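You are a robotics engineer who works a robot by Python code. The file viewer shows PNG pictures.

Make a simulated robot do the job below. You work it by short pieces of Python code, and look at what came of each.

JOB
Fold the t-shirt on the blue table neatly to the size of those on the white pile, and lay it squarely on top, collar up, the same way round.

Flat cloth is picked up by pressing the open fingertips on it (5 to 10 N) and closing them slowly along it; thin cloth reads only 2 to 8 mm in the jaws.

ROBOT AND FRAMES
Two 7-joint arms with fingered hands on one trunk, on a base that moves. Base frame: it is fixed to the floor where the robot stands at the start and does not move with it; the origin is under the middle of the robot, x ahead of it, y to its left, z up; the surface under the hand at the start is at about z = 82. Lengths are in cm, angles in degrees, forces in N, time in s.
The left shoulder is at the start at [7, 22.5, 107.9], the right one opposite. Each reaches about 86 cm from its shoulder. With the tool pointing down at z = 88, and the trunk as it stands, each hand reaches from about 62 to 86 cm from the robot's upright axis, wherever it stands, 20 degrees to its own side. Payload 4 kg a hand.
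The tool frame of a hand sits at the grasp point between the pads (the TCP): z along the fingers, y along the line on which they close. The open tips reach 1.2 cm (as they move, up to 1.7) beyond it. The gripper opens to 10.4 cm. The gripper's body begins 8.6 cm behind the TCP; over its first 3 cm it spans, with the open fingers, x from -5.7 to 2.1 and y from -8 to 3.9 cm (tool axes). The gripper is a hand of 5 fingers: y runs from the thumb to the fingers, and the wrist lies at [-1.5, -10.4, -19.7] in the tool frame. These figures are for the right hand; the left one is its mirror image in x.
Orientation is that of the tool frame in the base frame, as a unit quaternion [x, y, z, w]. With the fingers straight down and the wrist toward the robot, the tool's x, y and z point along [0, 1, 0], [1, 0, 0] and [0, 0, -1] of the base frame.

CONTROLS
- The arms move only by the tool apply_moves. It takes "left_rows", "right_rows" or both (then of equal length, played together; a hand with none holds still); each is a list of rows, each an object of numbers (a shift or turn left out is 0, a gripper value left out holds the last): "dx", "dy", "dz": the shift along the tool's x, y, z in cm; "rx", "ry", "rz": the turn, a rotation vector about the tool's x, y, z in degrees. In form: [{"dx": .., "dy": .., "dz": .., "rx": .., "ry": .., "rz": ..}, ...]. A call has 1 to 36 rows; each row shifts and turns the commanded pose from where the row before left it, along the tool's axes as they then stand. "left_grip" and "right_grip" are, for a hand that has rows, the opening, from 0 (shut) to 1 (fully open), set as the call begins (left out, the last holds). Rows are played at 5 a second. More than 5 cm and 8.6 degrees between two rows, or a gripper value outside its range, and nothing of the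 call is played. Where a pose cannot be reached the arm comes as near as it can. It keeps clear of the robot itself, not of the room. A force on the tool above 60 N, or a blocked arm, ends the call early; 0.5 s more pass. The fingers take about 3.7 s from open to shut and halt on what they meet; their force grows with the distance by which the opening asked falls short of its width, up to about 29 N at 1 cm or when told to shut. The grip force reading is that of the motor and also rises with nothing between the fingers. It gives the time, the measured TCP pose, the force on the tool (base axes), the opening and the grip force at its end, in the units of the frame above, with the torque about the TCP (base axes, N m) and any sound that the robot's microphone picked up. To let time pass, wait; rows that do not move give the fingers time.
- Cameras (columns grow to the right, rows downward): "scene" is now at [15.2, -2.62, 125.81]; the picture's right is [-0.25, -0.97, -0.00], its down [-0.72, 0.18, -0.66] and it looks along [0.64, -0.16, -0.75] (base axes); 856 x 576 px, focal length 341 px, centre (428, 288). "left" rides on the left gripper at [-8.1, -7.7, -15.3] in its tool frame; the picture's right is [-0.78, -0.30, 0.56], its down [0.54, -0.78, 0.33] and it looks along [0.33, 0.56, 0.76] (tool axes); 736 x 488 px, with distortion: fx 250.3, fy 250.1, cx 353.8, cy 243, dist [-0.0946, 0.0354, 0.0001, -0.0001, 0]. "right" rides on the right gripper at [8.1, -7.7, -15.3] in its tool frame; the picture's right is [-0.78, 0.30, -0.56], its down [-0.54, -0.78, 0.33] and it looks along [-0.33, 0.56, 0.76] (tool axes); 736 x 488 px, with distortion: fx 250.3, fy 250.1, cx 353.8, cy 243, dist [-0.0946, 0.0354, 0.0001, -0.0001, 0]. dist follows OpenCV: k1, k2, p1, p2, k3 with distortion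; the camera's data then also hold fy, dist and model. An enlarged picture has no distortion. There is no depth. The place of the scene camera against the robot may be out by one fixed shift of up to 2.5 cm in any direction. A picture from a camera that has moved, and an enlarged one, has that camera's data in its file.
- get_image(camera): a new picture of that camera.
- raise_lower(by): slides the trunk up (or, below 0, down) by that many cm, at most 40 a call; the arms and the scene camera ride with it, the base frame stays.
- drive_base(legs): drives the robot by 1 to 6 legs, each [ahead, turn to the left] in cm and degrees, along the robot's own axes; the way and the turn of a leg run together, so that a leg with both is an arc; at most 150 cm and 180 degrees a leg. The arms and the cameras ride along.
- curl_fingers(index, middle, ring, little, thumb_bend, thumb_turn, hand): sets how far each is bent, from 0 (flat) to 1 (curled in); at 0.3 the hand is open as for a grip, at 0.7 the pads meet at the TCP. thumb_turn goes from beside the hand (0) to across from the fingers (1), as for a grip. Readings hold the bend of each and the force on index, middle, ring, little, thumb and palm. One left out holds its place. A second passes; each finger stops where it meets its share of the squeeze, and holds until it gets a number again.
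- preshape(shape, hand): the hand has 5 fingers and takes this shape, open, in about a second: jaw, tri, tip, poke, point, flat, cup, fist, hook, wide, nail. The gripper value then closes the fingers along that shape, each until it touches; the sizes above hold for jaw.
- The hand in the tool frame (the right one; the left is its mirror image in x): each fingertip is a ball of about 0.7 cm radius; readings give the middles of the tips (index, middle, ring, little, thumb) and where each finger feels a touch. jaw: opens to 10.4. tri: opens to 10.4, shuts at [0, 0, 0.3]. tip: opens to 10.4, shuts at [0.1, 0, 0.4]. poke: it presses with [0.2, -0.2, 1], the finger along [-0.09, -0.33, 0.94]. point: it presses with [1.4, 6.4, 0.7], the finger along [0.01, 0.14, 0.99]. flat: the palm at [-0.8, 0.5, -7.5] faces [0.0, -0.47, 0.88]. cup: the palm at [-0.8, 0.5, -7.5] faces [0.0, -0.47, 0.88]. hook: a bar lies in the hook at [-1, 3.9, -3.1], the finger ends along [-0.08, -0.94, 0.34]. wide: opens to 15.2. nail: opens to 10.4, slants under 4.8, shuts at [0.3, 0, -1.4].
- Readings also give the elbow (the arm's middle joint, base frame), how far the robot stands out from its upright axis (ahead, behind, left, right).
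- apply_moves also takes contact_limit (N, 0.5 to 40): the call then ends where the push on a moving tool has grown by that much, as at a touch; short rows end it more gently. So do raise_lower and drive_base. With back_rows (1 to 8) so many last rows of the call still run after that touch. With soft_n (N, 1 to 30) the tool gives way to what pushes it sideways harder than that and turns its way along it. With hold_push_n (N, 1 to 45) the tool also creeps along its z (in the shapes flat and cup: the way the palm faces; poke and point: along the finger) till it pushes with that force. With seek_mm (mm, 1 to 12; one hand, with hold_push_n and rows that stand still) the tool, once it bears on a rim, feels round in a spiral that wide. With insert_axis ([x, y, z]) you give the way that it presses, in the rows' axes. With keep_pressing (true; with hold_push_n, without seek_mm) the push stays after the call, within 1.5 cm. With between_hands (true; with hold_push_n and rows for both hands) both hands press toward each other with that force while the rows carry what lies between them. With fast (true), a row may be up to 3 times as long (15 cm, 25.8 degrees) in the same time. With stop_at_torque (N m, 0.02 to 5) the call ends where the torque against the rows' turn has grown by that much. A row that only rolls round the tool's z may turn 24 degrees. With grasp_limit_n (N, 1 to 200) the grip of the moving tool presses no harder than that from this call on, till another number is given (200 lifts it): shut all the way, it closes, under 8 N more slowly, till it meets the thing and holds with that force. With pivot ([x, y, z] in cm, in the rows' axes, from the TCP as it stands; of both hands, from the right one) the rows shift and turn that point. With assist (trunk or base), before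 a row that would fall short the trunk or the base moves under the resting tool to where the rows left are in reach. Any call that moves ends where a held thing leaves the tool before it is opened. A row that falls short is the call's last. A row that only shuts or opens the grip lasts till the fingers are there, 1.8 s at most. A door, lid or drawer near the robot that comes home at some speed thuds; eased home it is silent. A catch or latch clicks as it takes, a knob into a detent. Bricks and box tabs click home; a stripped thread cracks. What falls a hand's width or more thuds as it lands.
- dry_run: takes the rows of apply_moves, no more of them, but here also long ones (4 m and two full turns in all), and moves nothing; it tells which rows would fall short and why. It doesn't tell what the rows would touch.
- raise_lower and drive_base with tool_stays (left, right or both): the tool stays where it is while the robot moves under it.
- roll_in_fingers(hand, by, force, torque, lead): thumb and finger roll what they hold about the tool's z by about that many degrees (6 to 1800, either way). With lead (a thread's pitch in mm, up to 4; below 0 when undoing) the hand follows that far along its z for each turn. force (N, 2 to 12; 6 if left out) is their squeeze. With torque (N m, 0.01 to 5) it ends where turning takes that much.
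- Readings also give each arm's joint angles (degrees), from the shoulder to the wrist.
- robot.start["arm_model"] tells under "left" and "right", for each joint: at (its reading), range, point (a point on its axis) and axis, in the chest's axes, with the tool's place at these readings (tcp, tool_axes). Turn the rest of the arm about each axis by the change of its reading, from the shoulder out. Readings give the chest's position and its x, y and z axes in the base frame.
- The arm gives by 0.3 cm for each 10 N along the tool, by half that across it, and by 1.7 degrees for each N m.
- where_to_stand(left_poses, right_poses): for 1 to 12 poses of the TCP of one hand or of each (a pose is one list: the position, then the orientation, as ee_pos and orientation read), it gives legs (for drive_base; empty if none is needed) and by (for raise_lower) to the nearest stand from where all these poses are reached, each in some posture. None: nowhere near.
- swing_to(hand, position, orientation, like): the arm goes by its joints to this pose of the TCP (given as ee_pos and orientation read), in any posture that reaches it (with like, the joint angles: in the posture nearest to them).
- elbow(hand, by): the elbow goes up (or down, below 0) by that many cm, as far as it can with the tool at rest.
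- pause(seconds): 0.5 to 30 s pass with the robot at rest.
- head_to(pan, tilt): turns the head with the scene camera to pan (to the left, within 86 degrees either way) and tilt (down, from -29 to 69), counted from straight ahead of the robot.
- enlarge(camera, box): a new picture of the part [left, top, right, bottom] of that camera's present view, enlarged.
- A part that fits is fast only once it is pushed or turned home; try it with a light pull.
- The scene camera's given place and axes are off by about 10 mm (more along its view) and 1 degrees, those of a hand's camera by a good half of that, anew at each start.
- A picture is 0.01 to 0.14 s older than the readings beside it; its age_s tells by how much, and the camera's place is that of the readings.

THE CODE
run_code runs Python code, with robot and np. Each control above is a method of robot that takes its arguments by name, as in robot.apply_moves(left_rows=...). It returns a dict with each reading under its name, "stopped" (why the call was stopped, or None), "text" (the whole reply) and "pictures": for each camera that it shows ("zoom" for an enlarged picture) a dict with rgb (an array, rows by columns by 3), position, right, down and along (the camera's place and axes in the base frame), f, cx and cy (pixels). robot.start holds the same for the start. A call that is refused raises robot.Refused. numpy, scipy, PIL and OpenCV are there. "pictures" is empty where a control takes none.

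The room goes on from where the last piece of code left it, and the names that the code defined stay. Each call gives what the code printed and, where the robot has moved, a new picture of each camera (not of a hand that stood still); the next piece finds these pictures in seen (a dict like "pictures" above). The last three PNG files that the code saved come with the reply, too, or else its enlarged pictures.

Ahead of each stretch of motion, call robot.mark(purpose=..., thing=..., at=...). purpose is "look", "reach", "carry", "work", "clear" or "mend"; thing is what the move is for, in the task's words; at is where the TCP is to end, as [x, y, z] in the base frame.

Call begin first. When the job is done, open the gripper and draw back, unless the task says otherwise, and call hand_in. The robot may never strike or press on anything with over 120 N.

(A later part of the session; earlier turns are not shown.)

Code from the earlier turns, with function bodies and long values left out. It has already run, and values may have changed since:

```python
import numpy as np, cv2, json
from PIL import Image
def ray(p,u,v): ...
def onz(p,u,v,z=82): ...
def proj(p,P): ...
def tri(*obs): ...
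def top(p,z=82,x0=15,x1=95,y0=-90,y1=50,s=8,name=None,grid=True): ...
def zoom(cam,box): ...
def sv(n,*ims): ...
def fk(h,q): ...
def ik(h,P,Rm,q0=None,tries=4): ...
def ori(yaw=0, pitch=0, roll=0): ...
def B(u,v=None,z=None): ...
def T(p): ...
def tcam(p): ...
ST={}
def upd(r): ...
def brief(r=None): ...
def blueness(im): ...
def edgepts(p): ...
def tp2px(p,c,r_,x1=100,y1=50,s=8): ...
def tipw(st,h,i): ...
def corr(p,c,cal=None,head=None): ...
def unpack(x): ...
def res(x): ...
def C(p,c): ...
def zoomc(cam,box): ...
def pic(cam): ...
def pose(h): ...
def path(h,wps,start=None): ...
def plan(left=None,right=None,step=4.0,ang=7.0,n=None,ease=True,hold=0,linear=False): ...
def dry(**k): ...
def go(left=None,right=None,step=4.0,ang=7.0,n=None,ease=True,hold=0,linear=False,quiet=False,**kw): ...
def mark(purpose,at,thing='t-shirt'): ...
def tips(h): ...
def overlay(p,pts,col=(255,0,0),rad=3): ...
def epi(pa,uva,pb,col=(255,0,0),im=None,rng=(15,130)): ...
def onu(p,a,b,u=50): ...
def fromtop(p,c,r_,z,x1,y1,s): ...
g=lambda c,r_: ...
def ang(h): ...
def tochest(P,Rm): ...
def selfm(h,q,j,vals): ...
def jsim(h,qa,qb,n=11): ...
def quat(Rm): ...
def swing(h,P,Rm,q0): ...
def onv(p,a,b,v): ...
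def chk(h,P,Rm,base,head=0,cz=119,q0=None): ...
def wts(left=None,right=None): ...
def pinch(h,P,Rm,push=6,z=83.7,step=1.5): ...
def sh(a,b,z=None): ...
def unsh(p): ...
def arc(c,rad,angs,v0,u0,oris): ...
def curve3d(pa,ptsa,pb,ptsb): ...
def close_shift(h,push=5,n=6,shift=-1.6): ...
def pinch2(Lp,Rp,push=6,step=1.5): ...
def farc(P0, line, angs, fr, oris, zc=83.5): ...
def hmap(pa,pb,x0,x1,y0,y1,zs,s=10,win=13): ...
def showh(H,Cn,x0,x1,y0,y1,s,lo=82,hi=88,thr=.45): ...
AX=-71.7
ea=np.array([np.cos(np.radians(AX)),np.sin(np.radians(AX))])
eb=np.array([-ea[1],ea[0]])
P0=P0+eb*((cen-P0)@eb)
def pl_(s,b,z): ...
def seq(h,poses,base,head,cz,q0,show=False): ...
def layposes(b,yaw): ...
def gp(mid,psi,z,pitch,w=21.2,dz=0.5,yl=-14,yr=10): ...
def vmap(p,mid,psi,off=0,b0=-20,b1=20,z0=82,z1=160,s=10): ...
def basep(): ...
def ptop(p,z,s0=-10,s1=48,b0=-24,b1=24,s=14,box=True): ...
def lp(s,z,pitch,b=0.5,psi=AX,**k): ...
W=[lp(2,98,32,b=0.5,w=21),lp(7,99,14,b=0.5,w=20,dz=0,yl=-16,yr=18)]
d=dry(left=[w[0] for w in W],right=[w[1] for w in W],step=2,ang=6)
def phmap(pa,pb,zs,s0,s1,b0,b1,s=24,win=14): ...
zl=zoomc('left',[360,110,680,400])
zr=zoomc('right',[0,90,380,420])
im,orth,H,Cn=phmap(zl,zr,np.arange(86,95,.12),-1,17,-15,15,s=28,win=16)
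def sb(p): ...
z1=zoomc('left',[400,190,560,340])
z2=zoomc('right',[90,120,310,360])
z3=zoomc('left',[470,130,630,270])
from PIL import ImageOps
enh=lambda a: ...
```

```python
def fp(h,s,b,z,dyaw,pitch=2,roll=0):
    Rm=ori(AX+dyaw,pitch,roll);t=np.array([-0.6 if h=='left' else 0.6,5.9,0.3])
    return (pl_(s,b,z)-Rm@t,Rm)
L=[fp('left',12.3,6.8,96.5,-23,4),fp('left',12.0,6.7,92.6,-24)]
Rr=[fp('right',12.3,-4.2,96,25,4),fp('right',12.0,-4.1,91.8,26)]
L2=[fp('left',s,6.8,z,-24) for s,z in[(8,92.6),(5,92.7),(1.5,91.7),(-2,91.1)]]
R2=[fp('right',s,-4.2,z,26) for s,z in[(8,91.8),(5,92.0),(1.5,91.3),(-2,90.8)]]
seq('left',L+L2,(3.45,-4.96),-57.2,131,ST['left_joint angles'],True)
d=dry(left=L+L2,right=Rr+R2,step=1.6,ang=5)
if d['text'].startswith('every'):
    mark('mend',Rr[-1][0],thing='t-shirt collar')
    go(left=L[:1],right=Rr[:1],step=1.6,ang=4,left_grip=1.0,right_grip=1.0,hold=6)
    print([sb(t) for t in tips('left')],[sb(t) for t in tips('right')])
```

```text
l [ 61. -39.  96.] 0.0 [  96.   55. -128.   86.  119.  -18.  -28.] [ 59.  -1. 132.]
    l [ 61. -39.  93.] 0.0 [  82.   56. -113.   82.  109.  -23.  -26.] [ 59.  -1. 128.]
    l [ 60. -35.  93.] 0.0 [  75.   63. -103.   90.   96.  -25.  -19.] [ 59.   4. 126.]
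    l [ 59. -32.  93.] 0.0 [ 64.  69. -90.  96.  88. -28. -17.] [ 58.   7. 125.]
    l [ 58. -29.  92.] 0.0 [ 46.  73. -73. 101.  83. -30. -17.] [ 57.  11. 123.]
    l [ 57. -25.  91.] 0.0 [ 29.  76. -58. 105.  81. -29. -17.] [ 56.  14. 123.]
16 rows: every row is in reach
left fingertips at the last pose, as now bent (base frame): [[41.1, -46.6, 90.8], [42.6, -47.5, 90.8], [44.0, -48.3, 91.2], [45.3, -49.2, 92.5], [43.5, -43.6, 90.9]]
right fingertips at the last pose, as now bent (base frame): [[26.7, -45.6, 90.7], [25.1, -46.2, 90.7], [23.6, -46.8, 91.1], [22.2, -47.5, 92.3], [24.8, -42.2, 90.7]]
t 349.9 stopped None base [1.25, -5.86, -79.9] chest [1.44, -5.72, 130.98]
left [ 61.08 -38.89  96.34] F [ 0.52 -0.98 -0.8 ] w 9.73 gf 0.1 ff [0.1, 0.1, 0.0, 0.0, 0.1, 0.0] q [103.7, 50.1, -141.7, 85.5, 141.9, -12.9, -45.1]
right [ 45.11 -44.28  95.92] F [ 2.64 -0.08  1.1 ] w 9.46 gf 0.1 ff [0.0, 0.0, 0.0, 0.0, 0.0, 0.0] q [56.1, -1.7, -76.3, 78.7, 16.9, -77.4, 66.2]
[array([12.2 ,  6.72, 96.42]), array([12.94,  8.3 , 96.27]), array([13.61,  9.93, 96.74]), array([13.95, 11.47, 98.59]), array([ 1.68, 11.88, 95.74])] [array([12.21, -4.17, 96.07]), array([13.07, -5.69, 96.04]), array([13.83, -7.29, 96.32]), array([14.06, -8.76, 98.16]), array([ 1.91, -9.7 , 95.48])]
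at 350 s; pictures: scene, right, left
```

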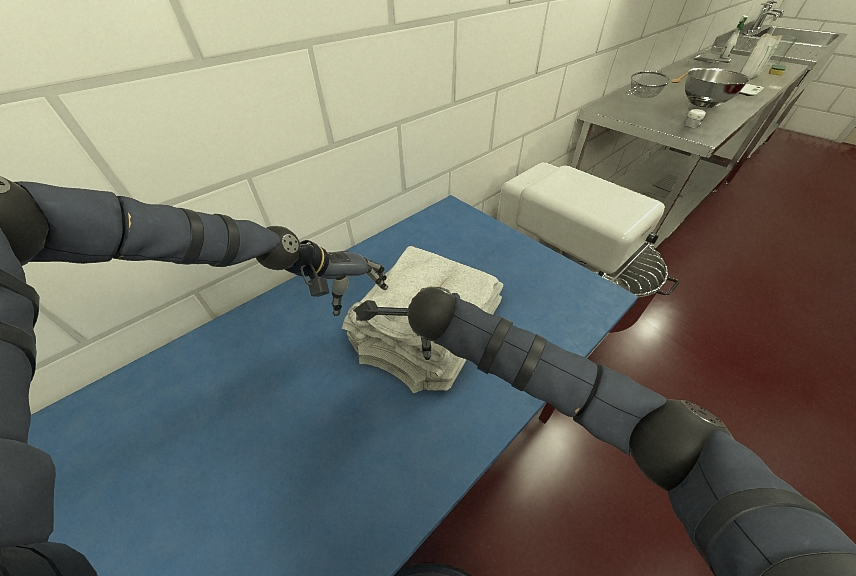

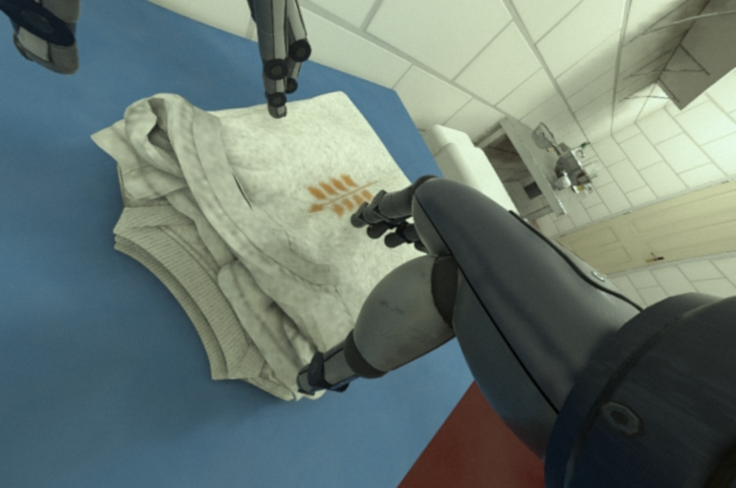

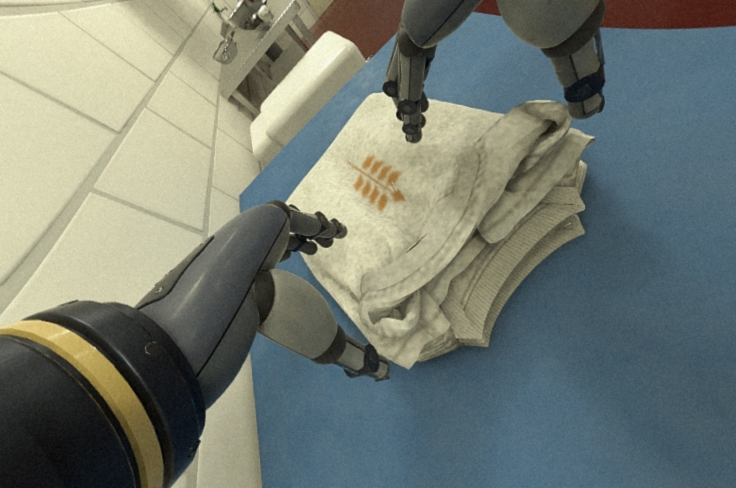

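```python
L=[fp('left',11.9,6.7,92.6,-24),fp('left',9,6.8,92.5,-24),fp('left',5.5,6.8,92.6,-24)]
Rr=[fp('right',11.9,-4.1,91.8,26),fp('right',9,-4.2,91.7,26),fp('right',5.5,-4.2,91.9,26)]
d=dry(left=L,right=Rr,step=1.0,ang=4)
if d['text'].startswith('every'):
    go(left=L,right=Rr,step=1.0,ang=4)
    print(sb(tips('left')[0]),sb(tips('right')[0]))
    sv('a.png',zoomc('left',[270,50,630,380])['rgb'],zoomc('right',[60,50,420,400])['rgb'])
```

```text
13 rows: every row is in reach
left fingertips at the last pose, as now bent (base frame): [[38.6, -57.6, 92.6], [40.0, -58.5, 92.5], [41.5, -59.3, 92.9], [43.1, -59.8, 94.8], [44.7, -47.6, 92.3]]
right fingertips at the last pose, as now bent (base frame): [[27.5, -56.7, 91.9], [25.9, -57.4, 91.9], [24.4, -58.0, 92.2], [22.9, -58.3, 94.1], [22.7, -46.0, 91.8]]
t 355.3 stopped None base [1.25, -5.86, -79.9] chest [1.46, -5.71, 130.95]
left [ 59.06 -32.44  92.71] F [ 1.23 -1.11  0.3 ] w 9.73 gf 0.0 ff [0.0, 0.0, 0.1, 0.0, 0.1, 0.0] q [96.9, 61.4, -135.0, 94.7, 110.1, -12.7, -24.3]
right [ 42.83 -37.84  91.99] F [ 2.08 -1.84  0.4 ] w 9.5 gf 0.1 ff [0.0, 0.0, 0.0, 0.0, 0.0, 0.1] q [55.3, -2.0, -86.8, 84.0, 17.3, -79.8, 76.7]
[ 5.4   6.74 92.63] [ 5.33 -4.22 91.94]
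at 356 s; pictures: scene, right, left, a.png
```

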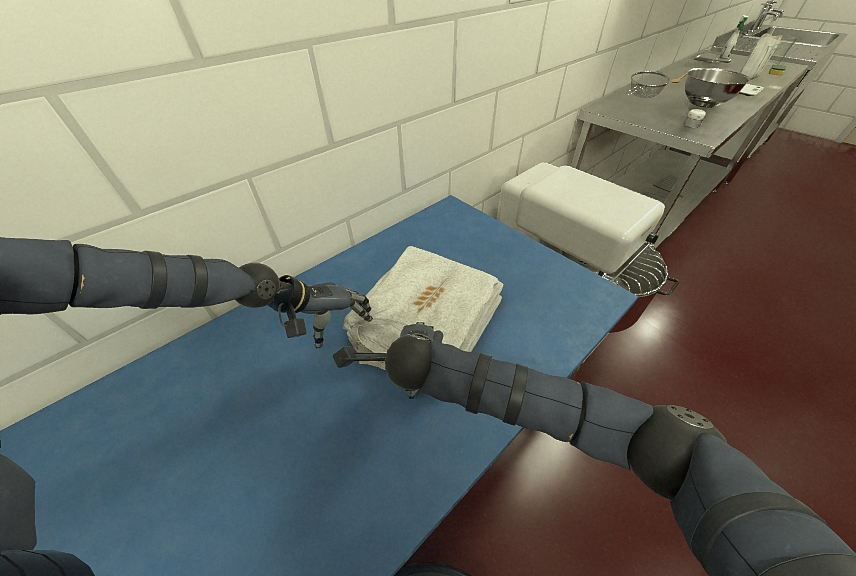

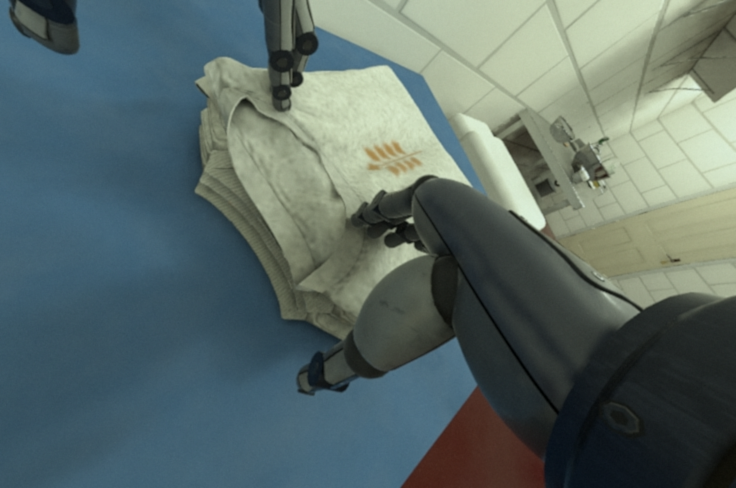

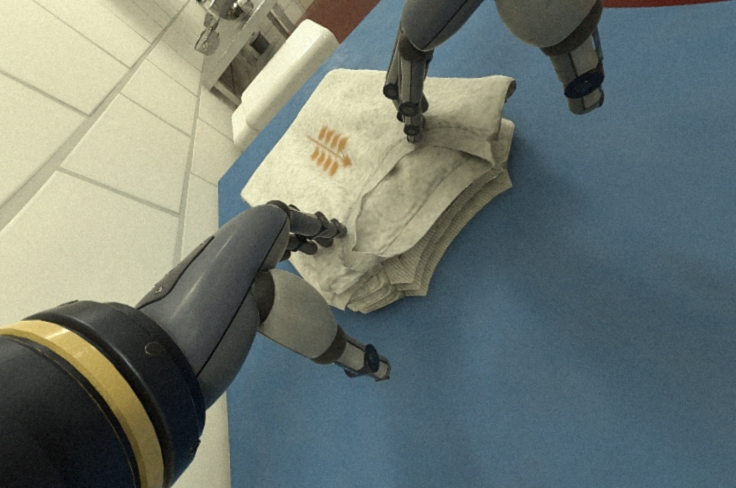

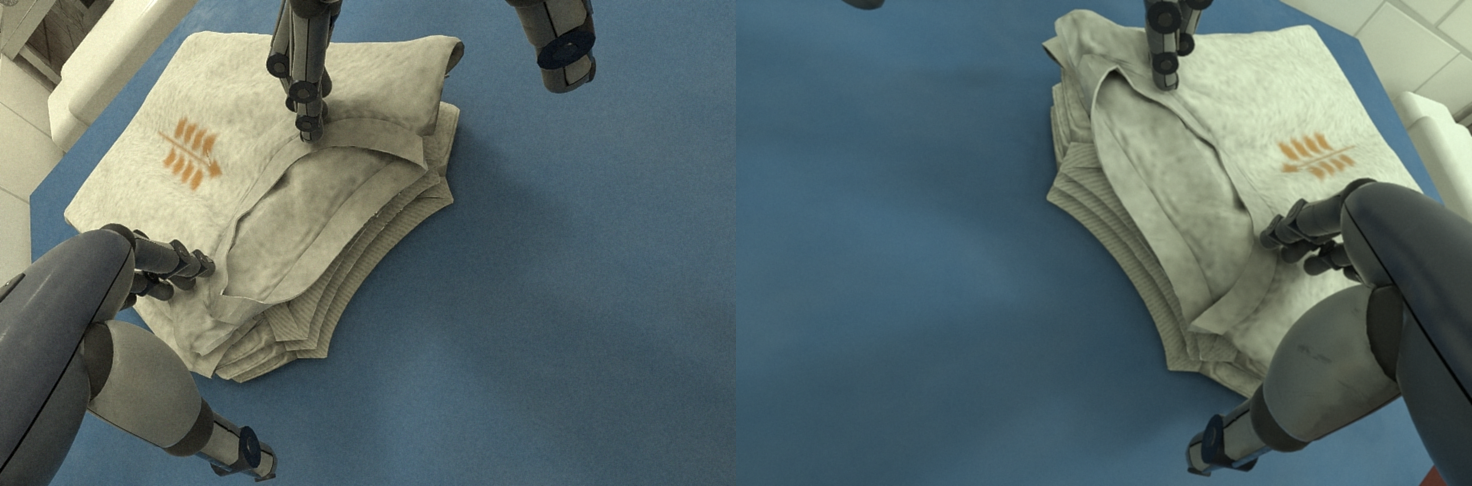

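```python
zl=zoomc('left',[270,50,630,380]);zr=zoomc('right',[60,50,420,400])
for n,a,b in[('Ltip',(222,293),(377,68)),('Rtip',(427,167),(453,328)),('neck front',(275,185),(508,210)),('logo tip',(221,172),(545,171)),('pile Ltip',(327,357),(311,200))]:
    o=tri((zl,*a),(zr,*b));print(n,sb(o[0]),o[1])
sv('b.png',ptop(zl,91,s0=-8,s1=18,b0=-17,b1=17,s=24),ptop(zr,91,s0=-8,s1=18,b0=-17,b1=17,s=24))
z1=zoomc('left',[300,220,440,330]);z2=zoomc('right',[180,45,320,165]);sv('a.png',enh(z1['rgb']),enh(z2['rgb']))
```

```text
Ltip [ 2.33  7.24 93.35] [0.14, 0.14]
Rtip [-0.64 -5.53 89.17] [0.04, 0.04]
neck front [ 8.71 -1.16 88.74] [0.12, 0.12]
logo tip [13.83  0.04 89.76] [0.12, 0.12]
pile Ltip [-0.25  7.   82.58] [0.05, 0.05]
at 360 s; pictures: b.png, a.png
```

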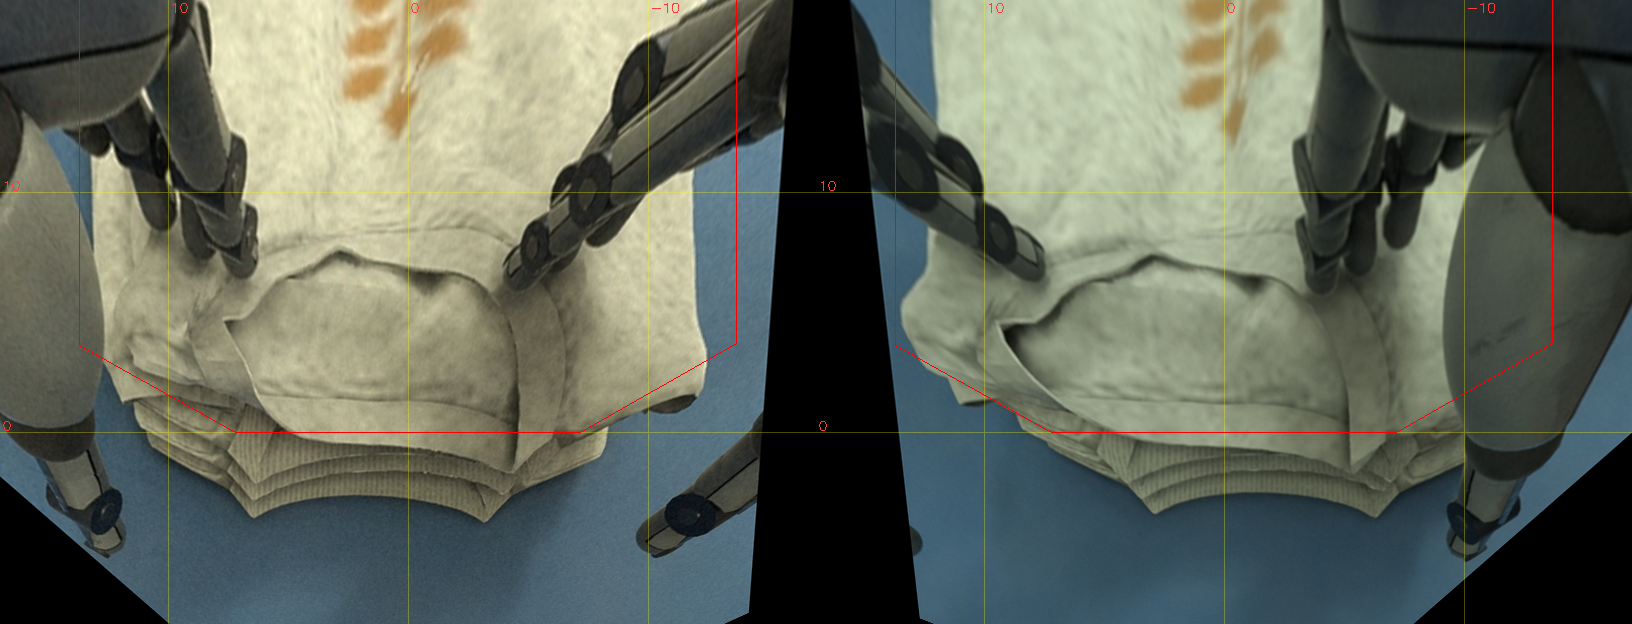

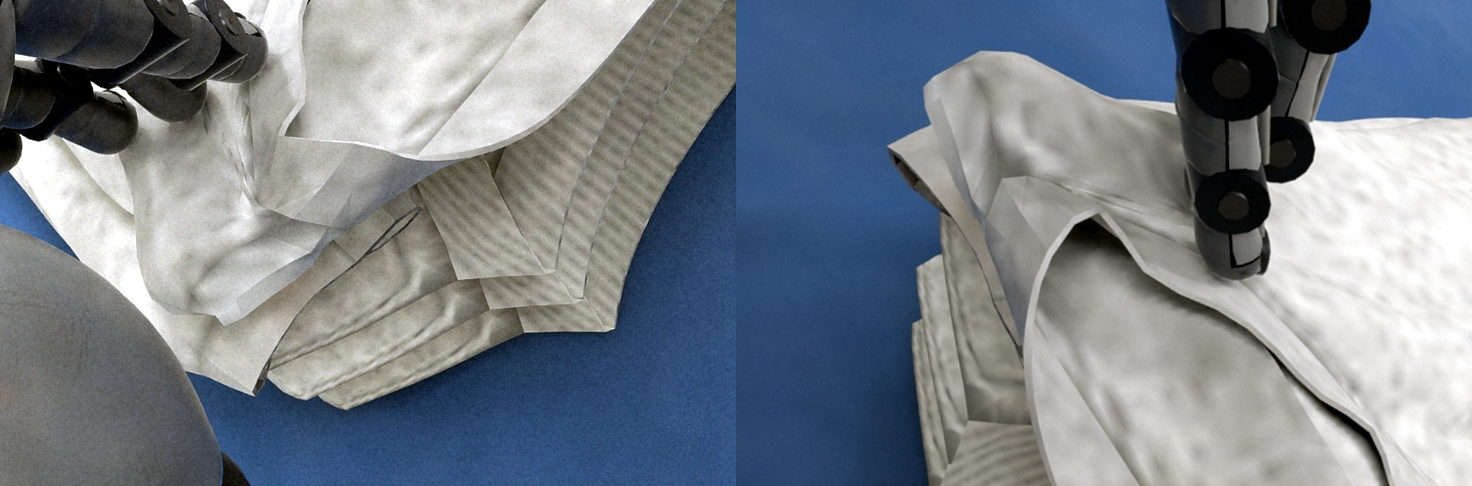

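```python
L=[fp('left',2.8,7.3,92.7,-24),fp('left',0.6,7.6,91.5,-24),fp('left',-0.8,7.7,90.2,-24),fp('left',-2.6,8.0,91.5,-24),fp('left',-3.5,8.5,96,-22,6)]
Rr=[fp('right',5.0,-4.5,93.5,26),fp('right',4.5,-5,95,26),fp('right',4,-5.5,96.5,25),fp('right',3.5,-6,98,24,4),fp('right',3,-7,100,22,6)]
d=dry(left=L,right=Rr,step=1.0,ang=4)
if d['text'].startswith('every'):
    go(left=L,right=Rr,step=1.0,ang=4)
    zl=pic('left');zr=pic('right')
    sv('b.png',ptop(zl,90.5,s0=-8,s1=40,b0=-18,b1=18,s=17),ptop(zr,90.5,s0=-8,s1=40,b0=-18,b1=18,s=17))
```

```text
16 rows: every row is in reach
left fingertips at the last pose, as now bent (base frame): [[41.0, -48.7, 95.9], [42.4, -49.6, 95.9], [44.0, -50.3, 96.3], [45.6, -50.6, 98.1], [46.7, -38.6, 94.8]]
right fingertips at the last pose, as now bent (base frame): [[24.9, -54.1, 100.1], [23.4, -54.7, 100.1], [21.7, -55.1, 100.4], [20.2, -55.2, 102.3], [20.9, -43.1, 99.1]]
t 366.7 stopped None base [1.25, -5.86, -79.9] chest [1.45, -5.71, 131.03]
left [ 57.6  -23.29  95.64] F [ 1.69 -0.92 -0.5 ] w 9.73 gf 0.1 ff [0.1, 0.1, 0.0, 0.0, 0.0, 0.1] q [85.7, 85.3, -117.4, 110.9, 92.5, -18.8, -20.2]
right [ 39.77 -36.14  99.74] F [ 2.01 -1.43  0.7 ] w 9.5 gf 0.1 ff [0.0, 0.0, 0.0, 0.0, 0.0, 0.1] q [59.0, -0.2, -84.8, 99.6, 17.0, -95.9, 82.4]
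at 368 s; pictures: scene, right, left, b.png
```

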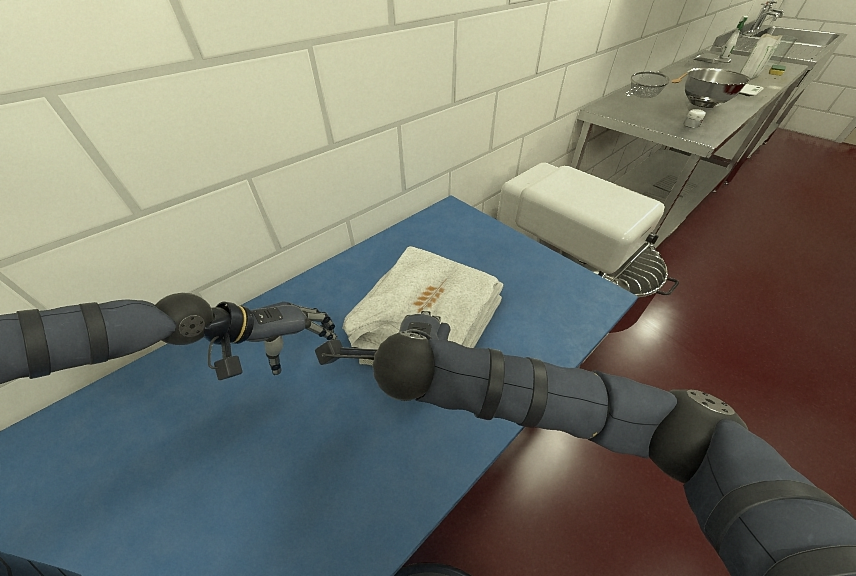

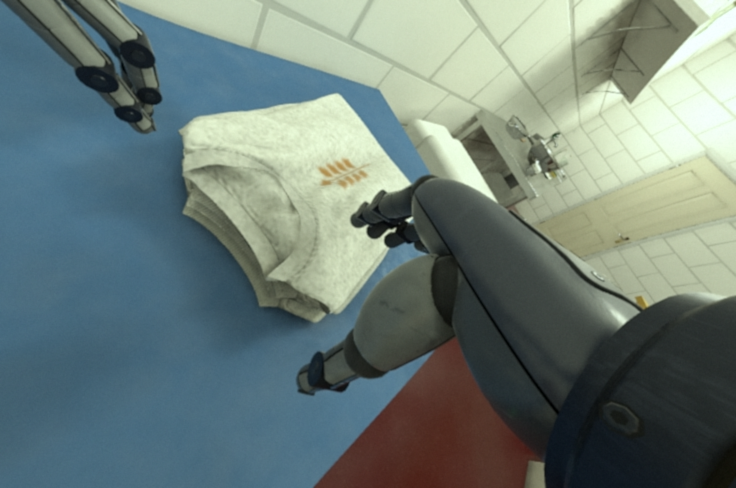

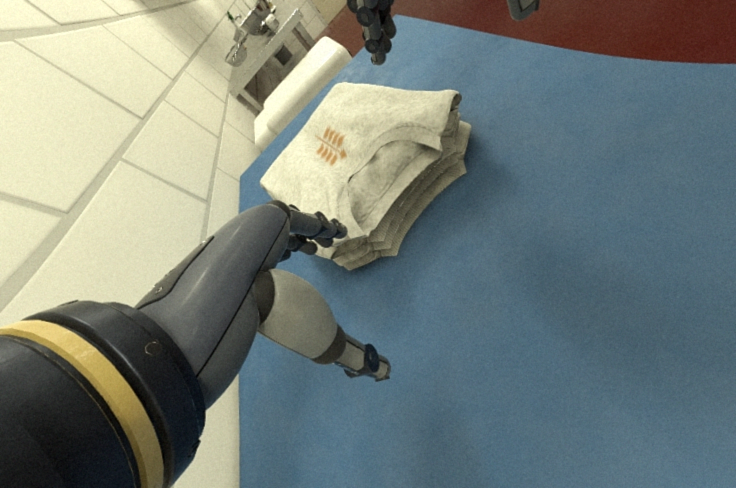

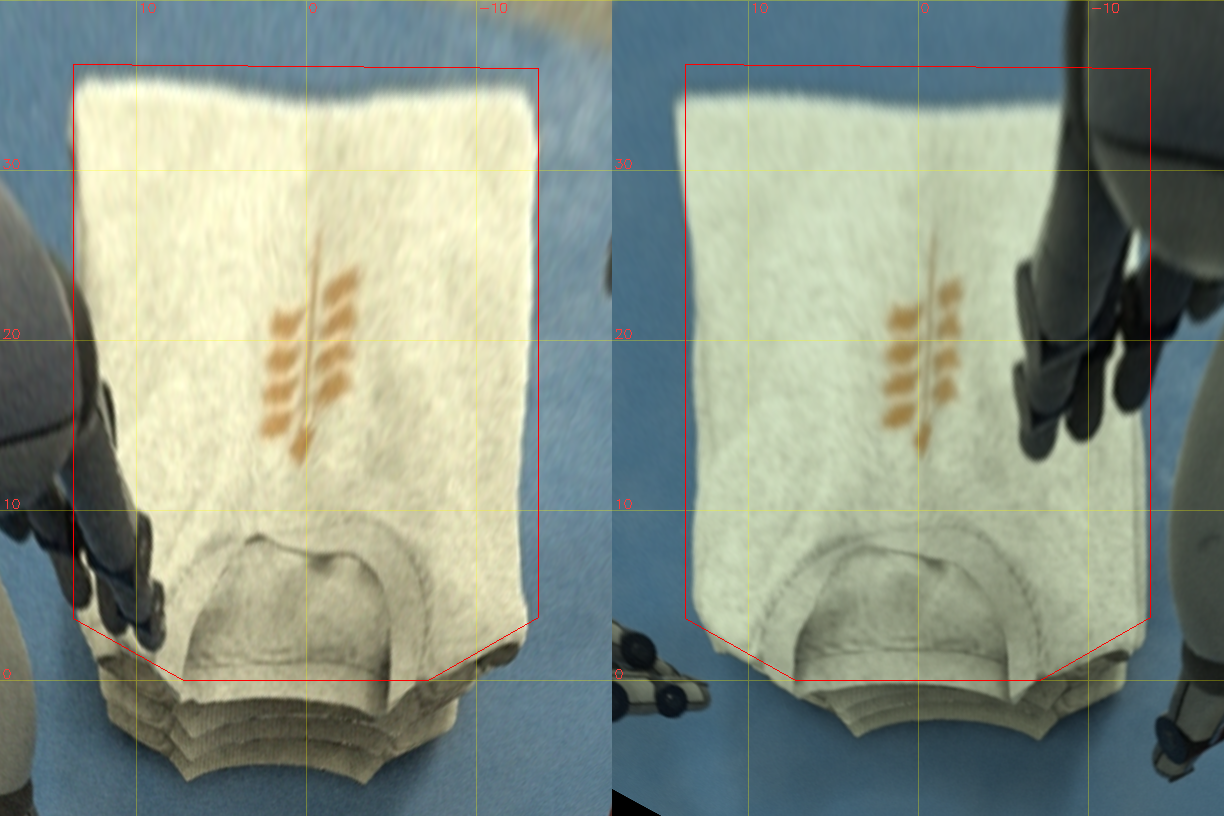

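```python
L=[([54,-17,101],ori(AX-12,10,0)),([47,-9,105],ori(-68,14,0))]
Rr=[([33,-35.5,104],ori(-48,10,0)),([21,-39,106],ori(-54,14,0))]
d=dry(left=L,right=Rr,step=2.5,ang=5)
if d['text'].startswith('every'):
    mark('clear',[21,-39,106])
    go(left=L,right=Rr,step=2.5,ang=5)
    z=zoomc('scene',[320,230,540,410]);sv('a.png',z['rgb'],ptop(z,90))
    sv('b.png',zoomc('left',[200,40,500,260])['rgb'],zoomc('right',[60,40,400,290])['rgb'])
```

```text
11 rows: left hand would fall short: row 9, 10, 11 (row 9: joint 4 at its end (1 is at the shoulder); short by 2.2 cm and 3.0 degrees; the last pose is in reach with the trunk moved by 10.0 cm; with assist the robot looks for a place from which the rows are in reach)
left fingertips at the last pose, as now bent (base frame): [[39.2, -32.2, 106.1], [40.9, -32.3, 106.0], [42.6, -32.3, 106.4], [44.2, -31.6, 108.2], [39.9, -20.8, 103.3]]
right fingertips at the last pose, as now bent (base frame): [[6.1, -49.5, 107.2], [4.5, -50.0, 107.2], [2.8, -50.3, 107.5], [1.2, -50.0, 109.3], [2.9, -38.5, 104.5]]
at 370 s; pictures: scene
```

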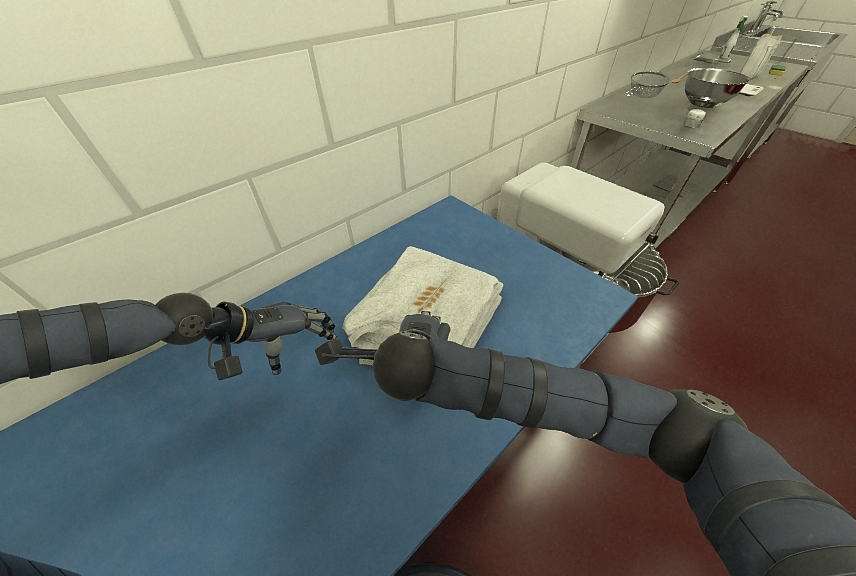

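```python
L=[([58,-19,100],ori(-88,6,0)),([59,-13,104],ori(-82,6,0))]
Rr=[([33,-35.5,104],ori(-48,10,0)),([21,-40,106],ori(-54,12,0))]
d=dry(left=L,right=Rr,step=2.5,ang=5)
if d['text'].startswith('every'):
    mark('clear',[21,-40,106])
    go(left=L,right=Rr,step=2.5,ang=5)
    z=zoomc('scene',[320,230,540,410]);sv('a.png',z['rgb'],ptop(z,90))
    sv('b.png',zoomc('left',[200,40,560,300])['rgb'],zoomc('right',[20,20,400,290])['rgb'])
```

```text
11 rows: every row is in reach
left fingertips at the last pose, as now bent (base frame): [[47.3, -40.3, 104.3], [48.9, -40.8, 104.2], [50.6, -41.2, 104.6], [52.3, -41.3, 106.5], [50.9, -29.2, 103.2]]
right fingertips at the last pose, as now bent (base frame): [[5.7, -50.5, 107.0], [4.1, -50.9, 107.0], [2.4, -51.3, 107.3], [0.8, -51.0, 109.1], [2.5, -39.4, 104.7]]
t 374.7 stopped None base [1.25, -5.86, -79.9] chest [1.43, -5.7, 131.05]
left [ 59.01 -12.97 103.99] F [ 0.19 -2.52 -0.7 ] w 9.73 gf 0.1 ff [0.0, 0.0, 0.0, 0.0, 0.0, 0.0] q [92.1, 111.8, -108.8, 123.7, 94.2, -34.7, -20.4]
right [ 20.94 -39.96 106.02] F [ 1.34 -1.39 -0.9 ] w 9.5 gf 0.1 ff [0.1, 0.1, 0.0, 0.1, 0.0, 0.0] q [58.9, 27.1, -84.1, 141.3, 13.5, -112.0, 87.9]
at 377 s; pictures: scene, right, left, a.png, b.png
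```

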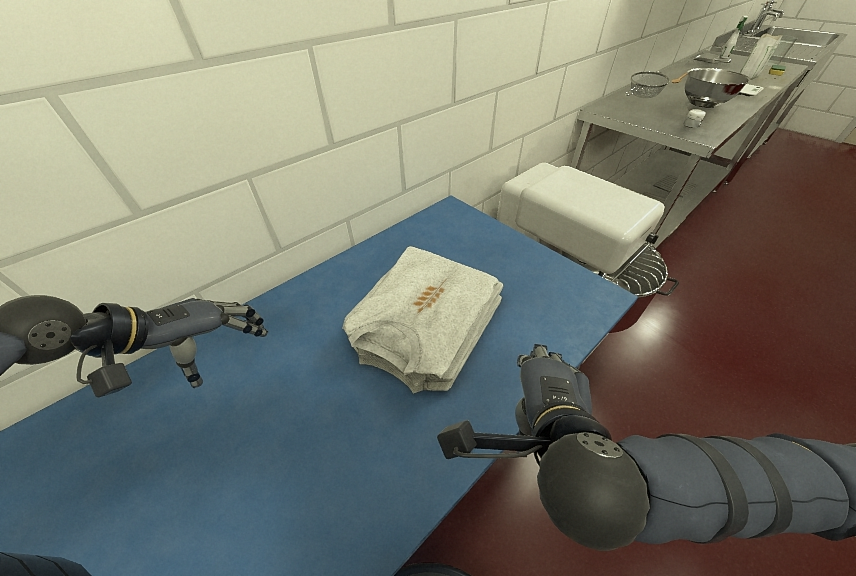

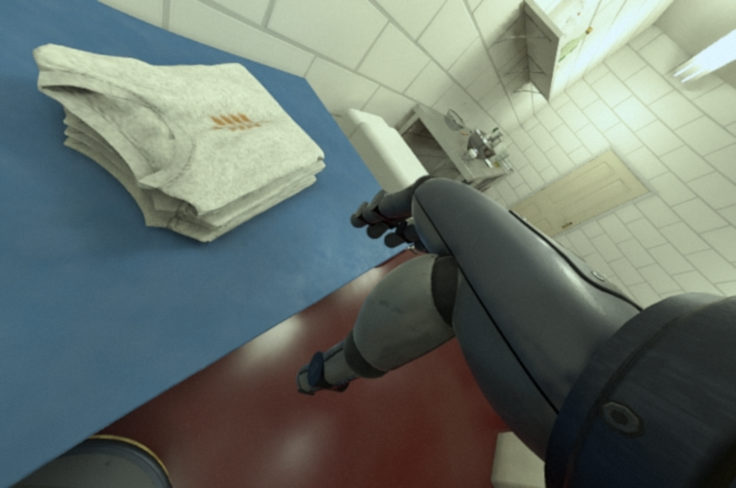

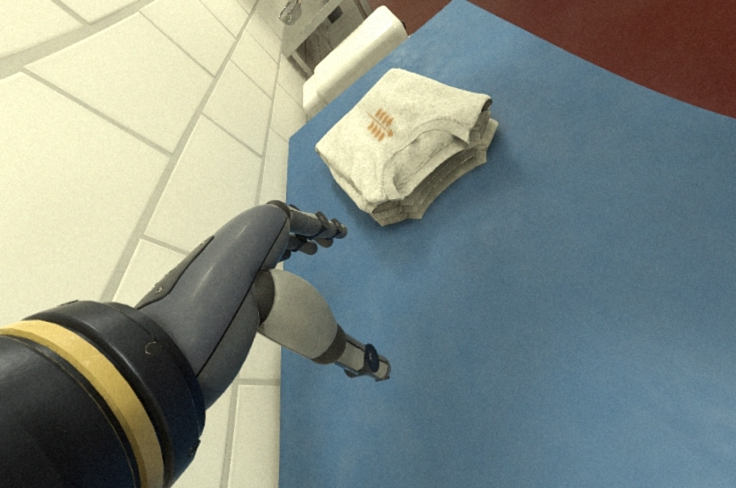

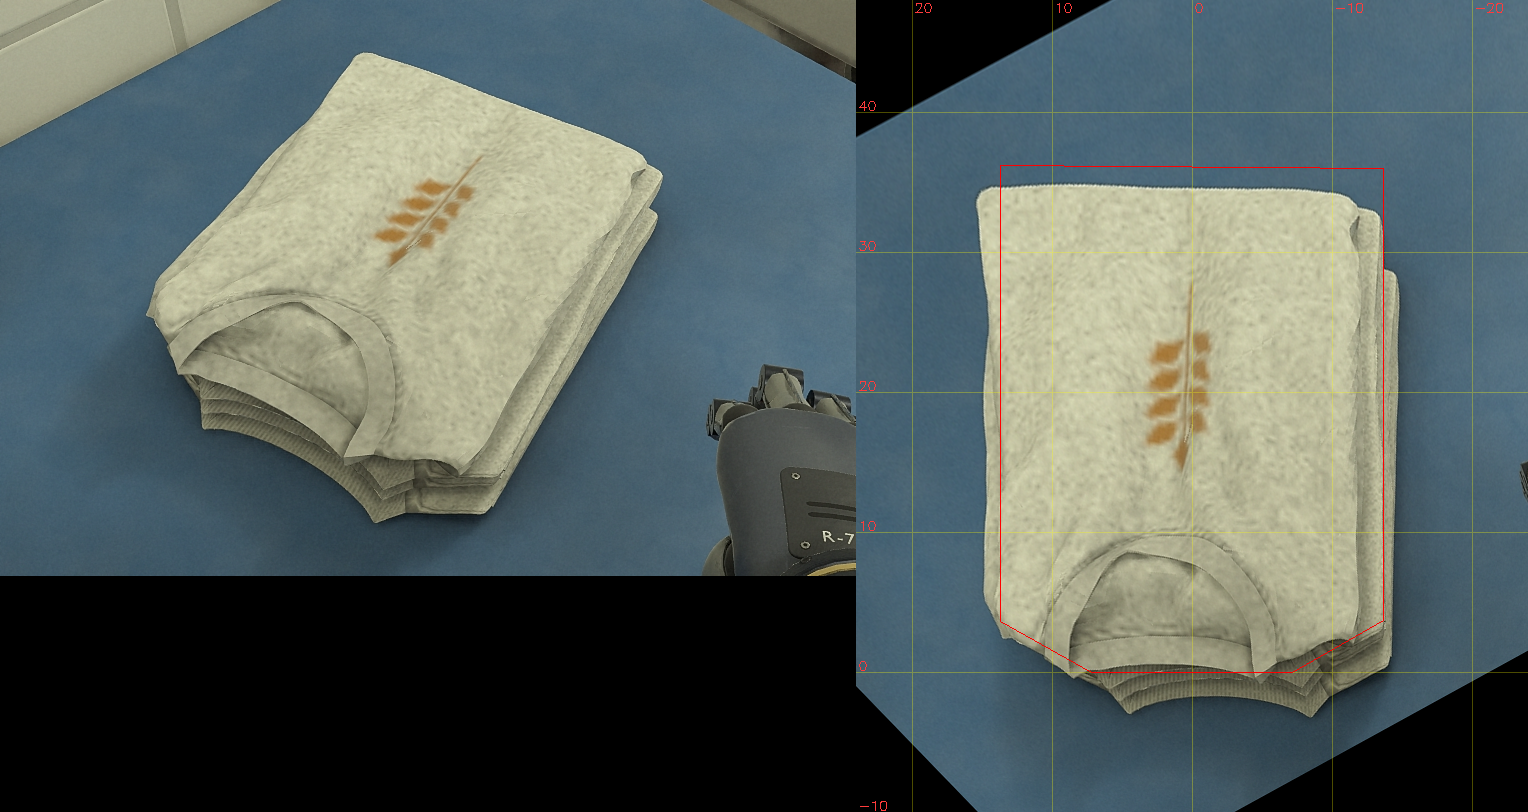

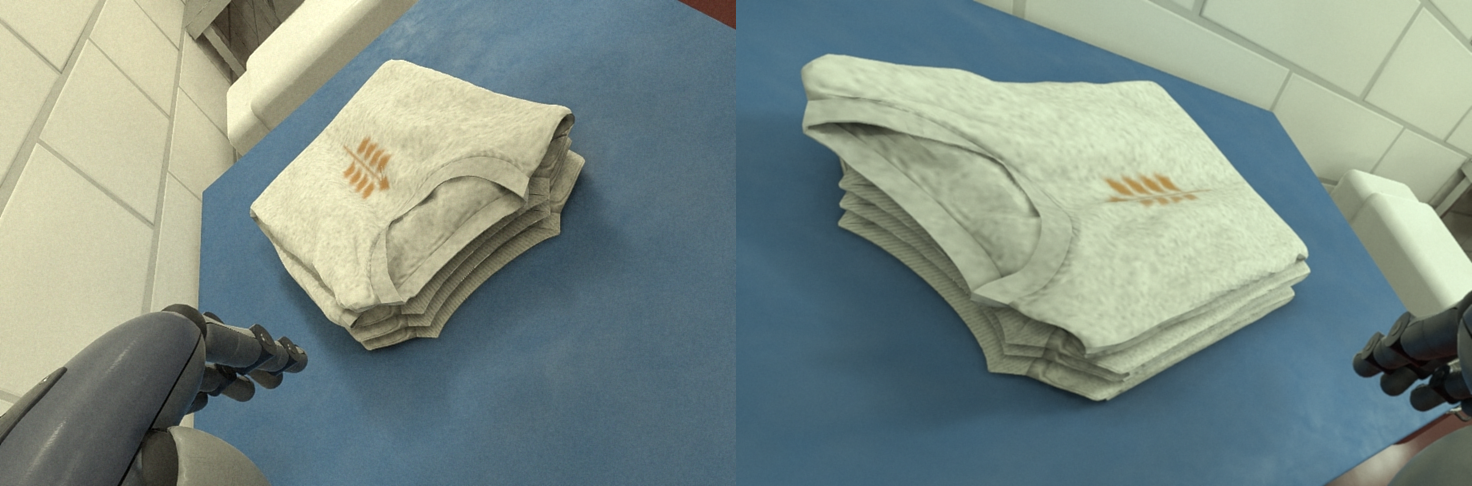

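```python
zl=zoomc('left',[200,40,560,300]);zr=zoomc('right',[20,20,400,290]);z=zoomc('scene',[320,230,540,410])
for n,a,b,c in[('Ltip',(403,303),(67,132),(179,374)),('Rtip',(526,200),(235,297),(344,458)),('logo tip',(388,189),(372,201),(389,266)),('R fold',(392,60),(570,252),(645,160)),('L fold',(251,209),(416,82),(364,53)),('R shoulder',(572,112),(349,347),(464,470))]:
    o=tri((zl,*a),(zr,*b),(z,*c));print(n,sb(o[0]),o[1])
im,orth,H,Cn=phmap(zl,z,np.arange(86,95,.12),-2,38,-16,16,s=16,win=16)
sv('a.png',im,orth)
```

```text
Ltip [-0.53  7.85 89.91] [0.22, 0.41, 0.54]
Rtip [-0.45 -5.12 89.23] [0.32, 0.52, 0.8]
logo tip [14.76  0.41 89.35] [0.24, 0.4, 0.61]
R fold [ 32.1  -12.38  91.06] [0.23, 0.33, 0.55]
L fold [32.5  13.68 91.28] [0.27, 0.23, 0.4]
R shoulder [  1.75 -12.24  90.82] [0.16, 0.36, 0.5]
at 380 s; pictures: a.png
```

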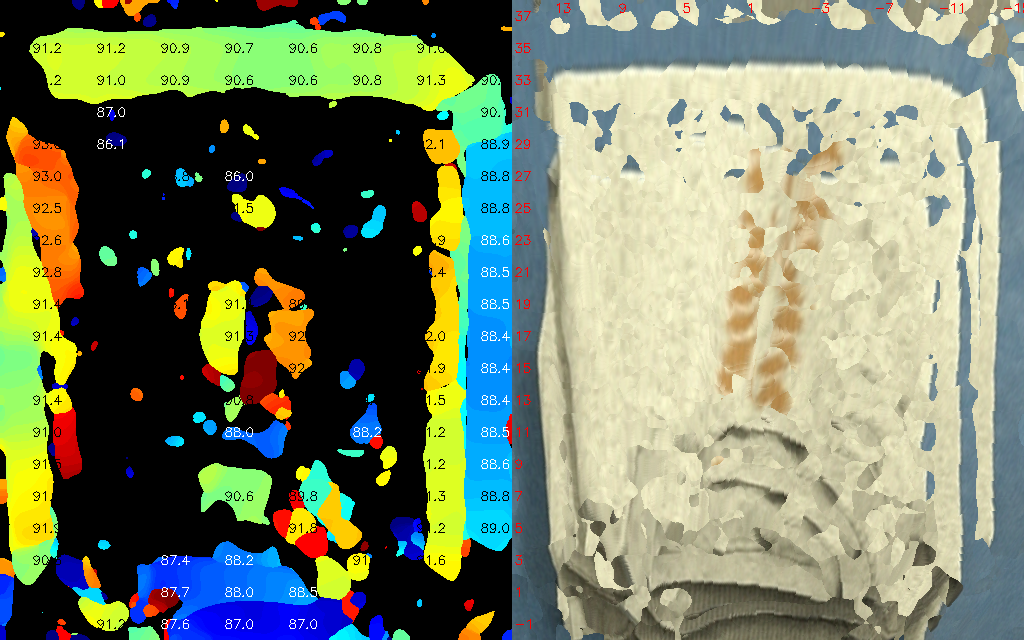

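Request:
hand_in()

```text
Handed in.
```

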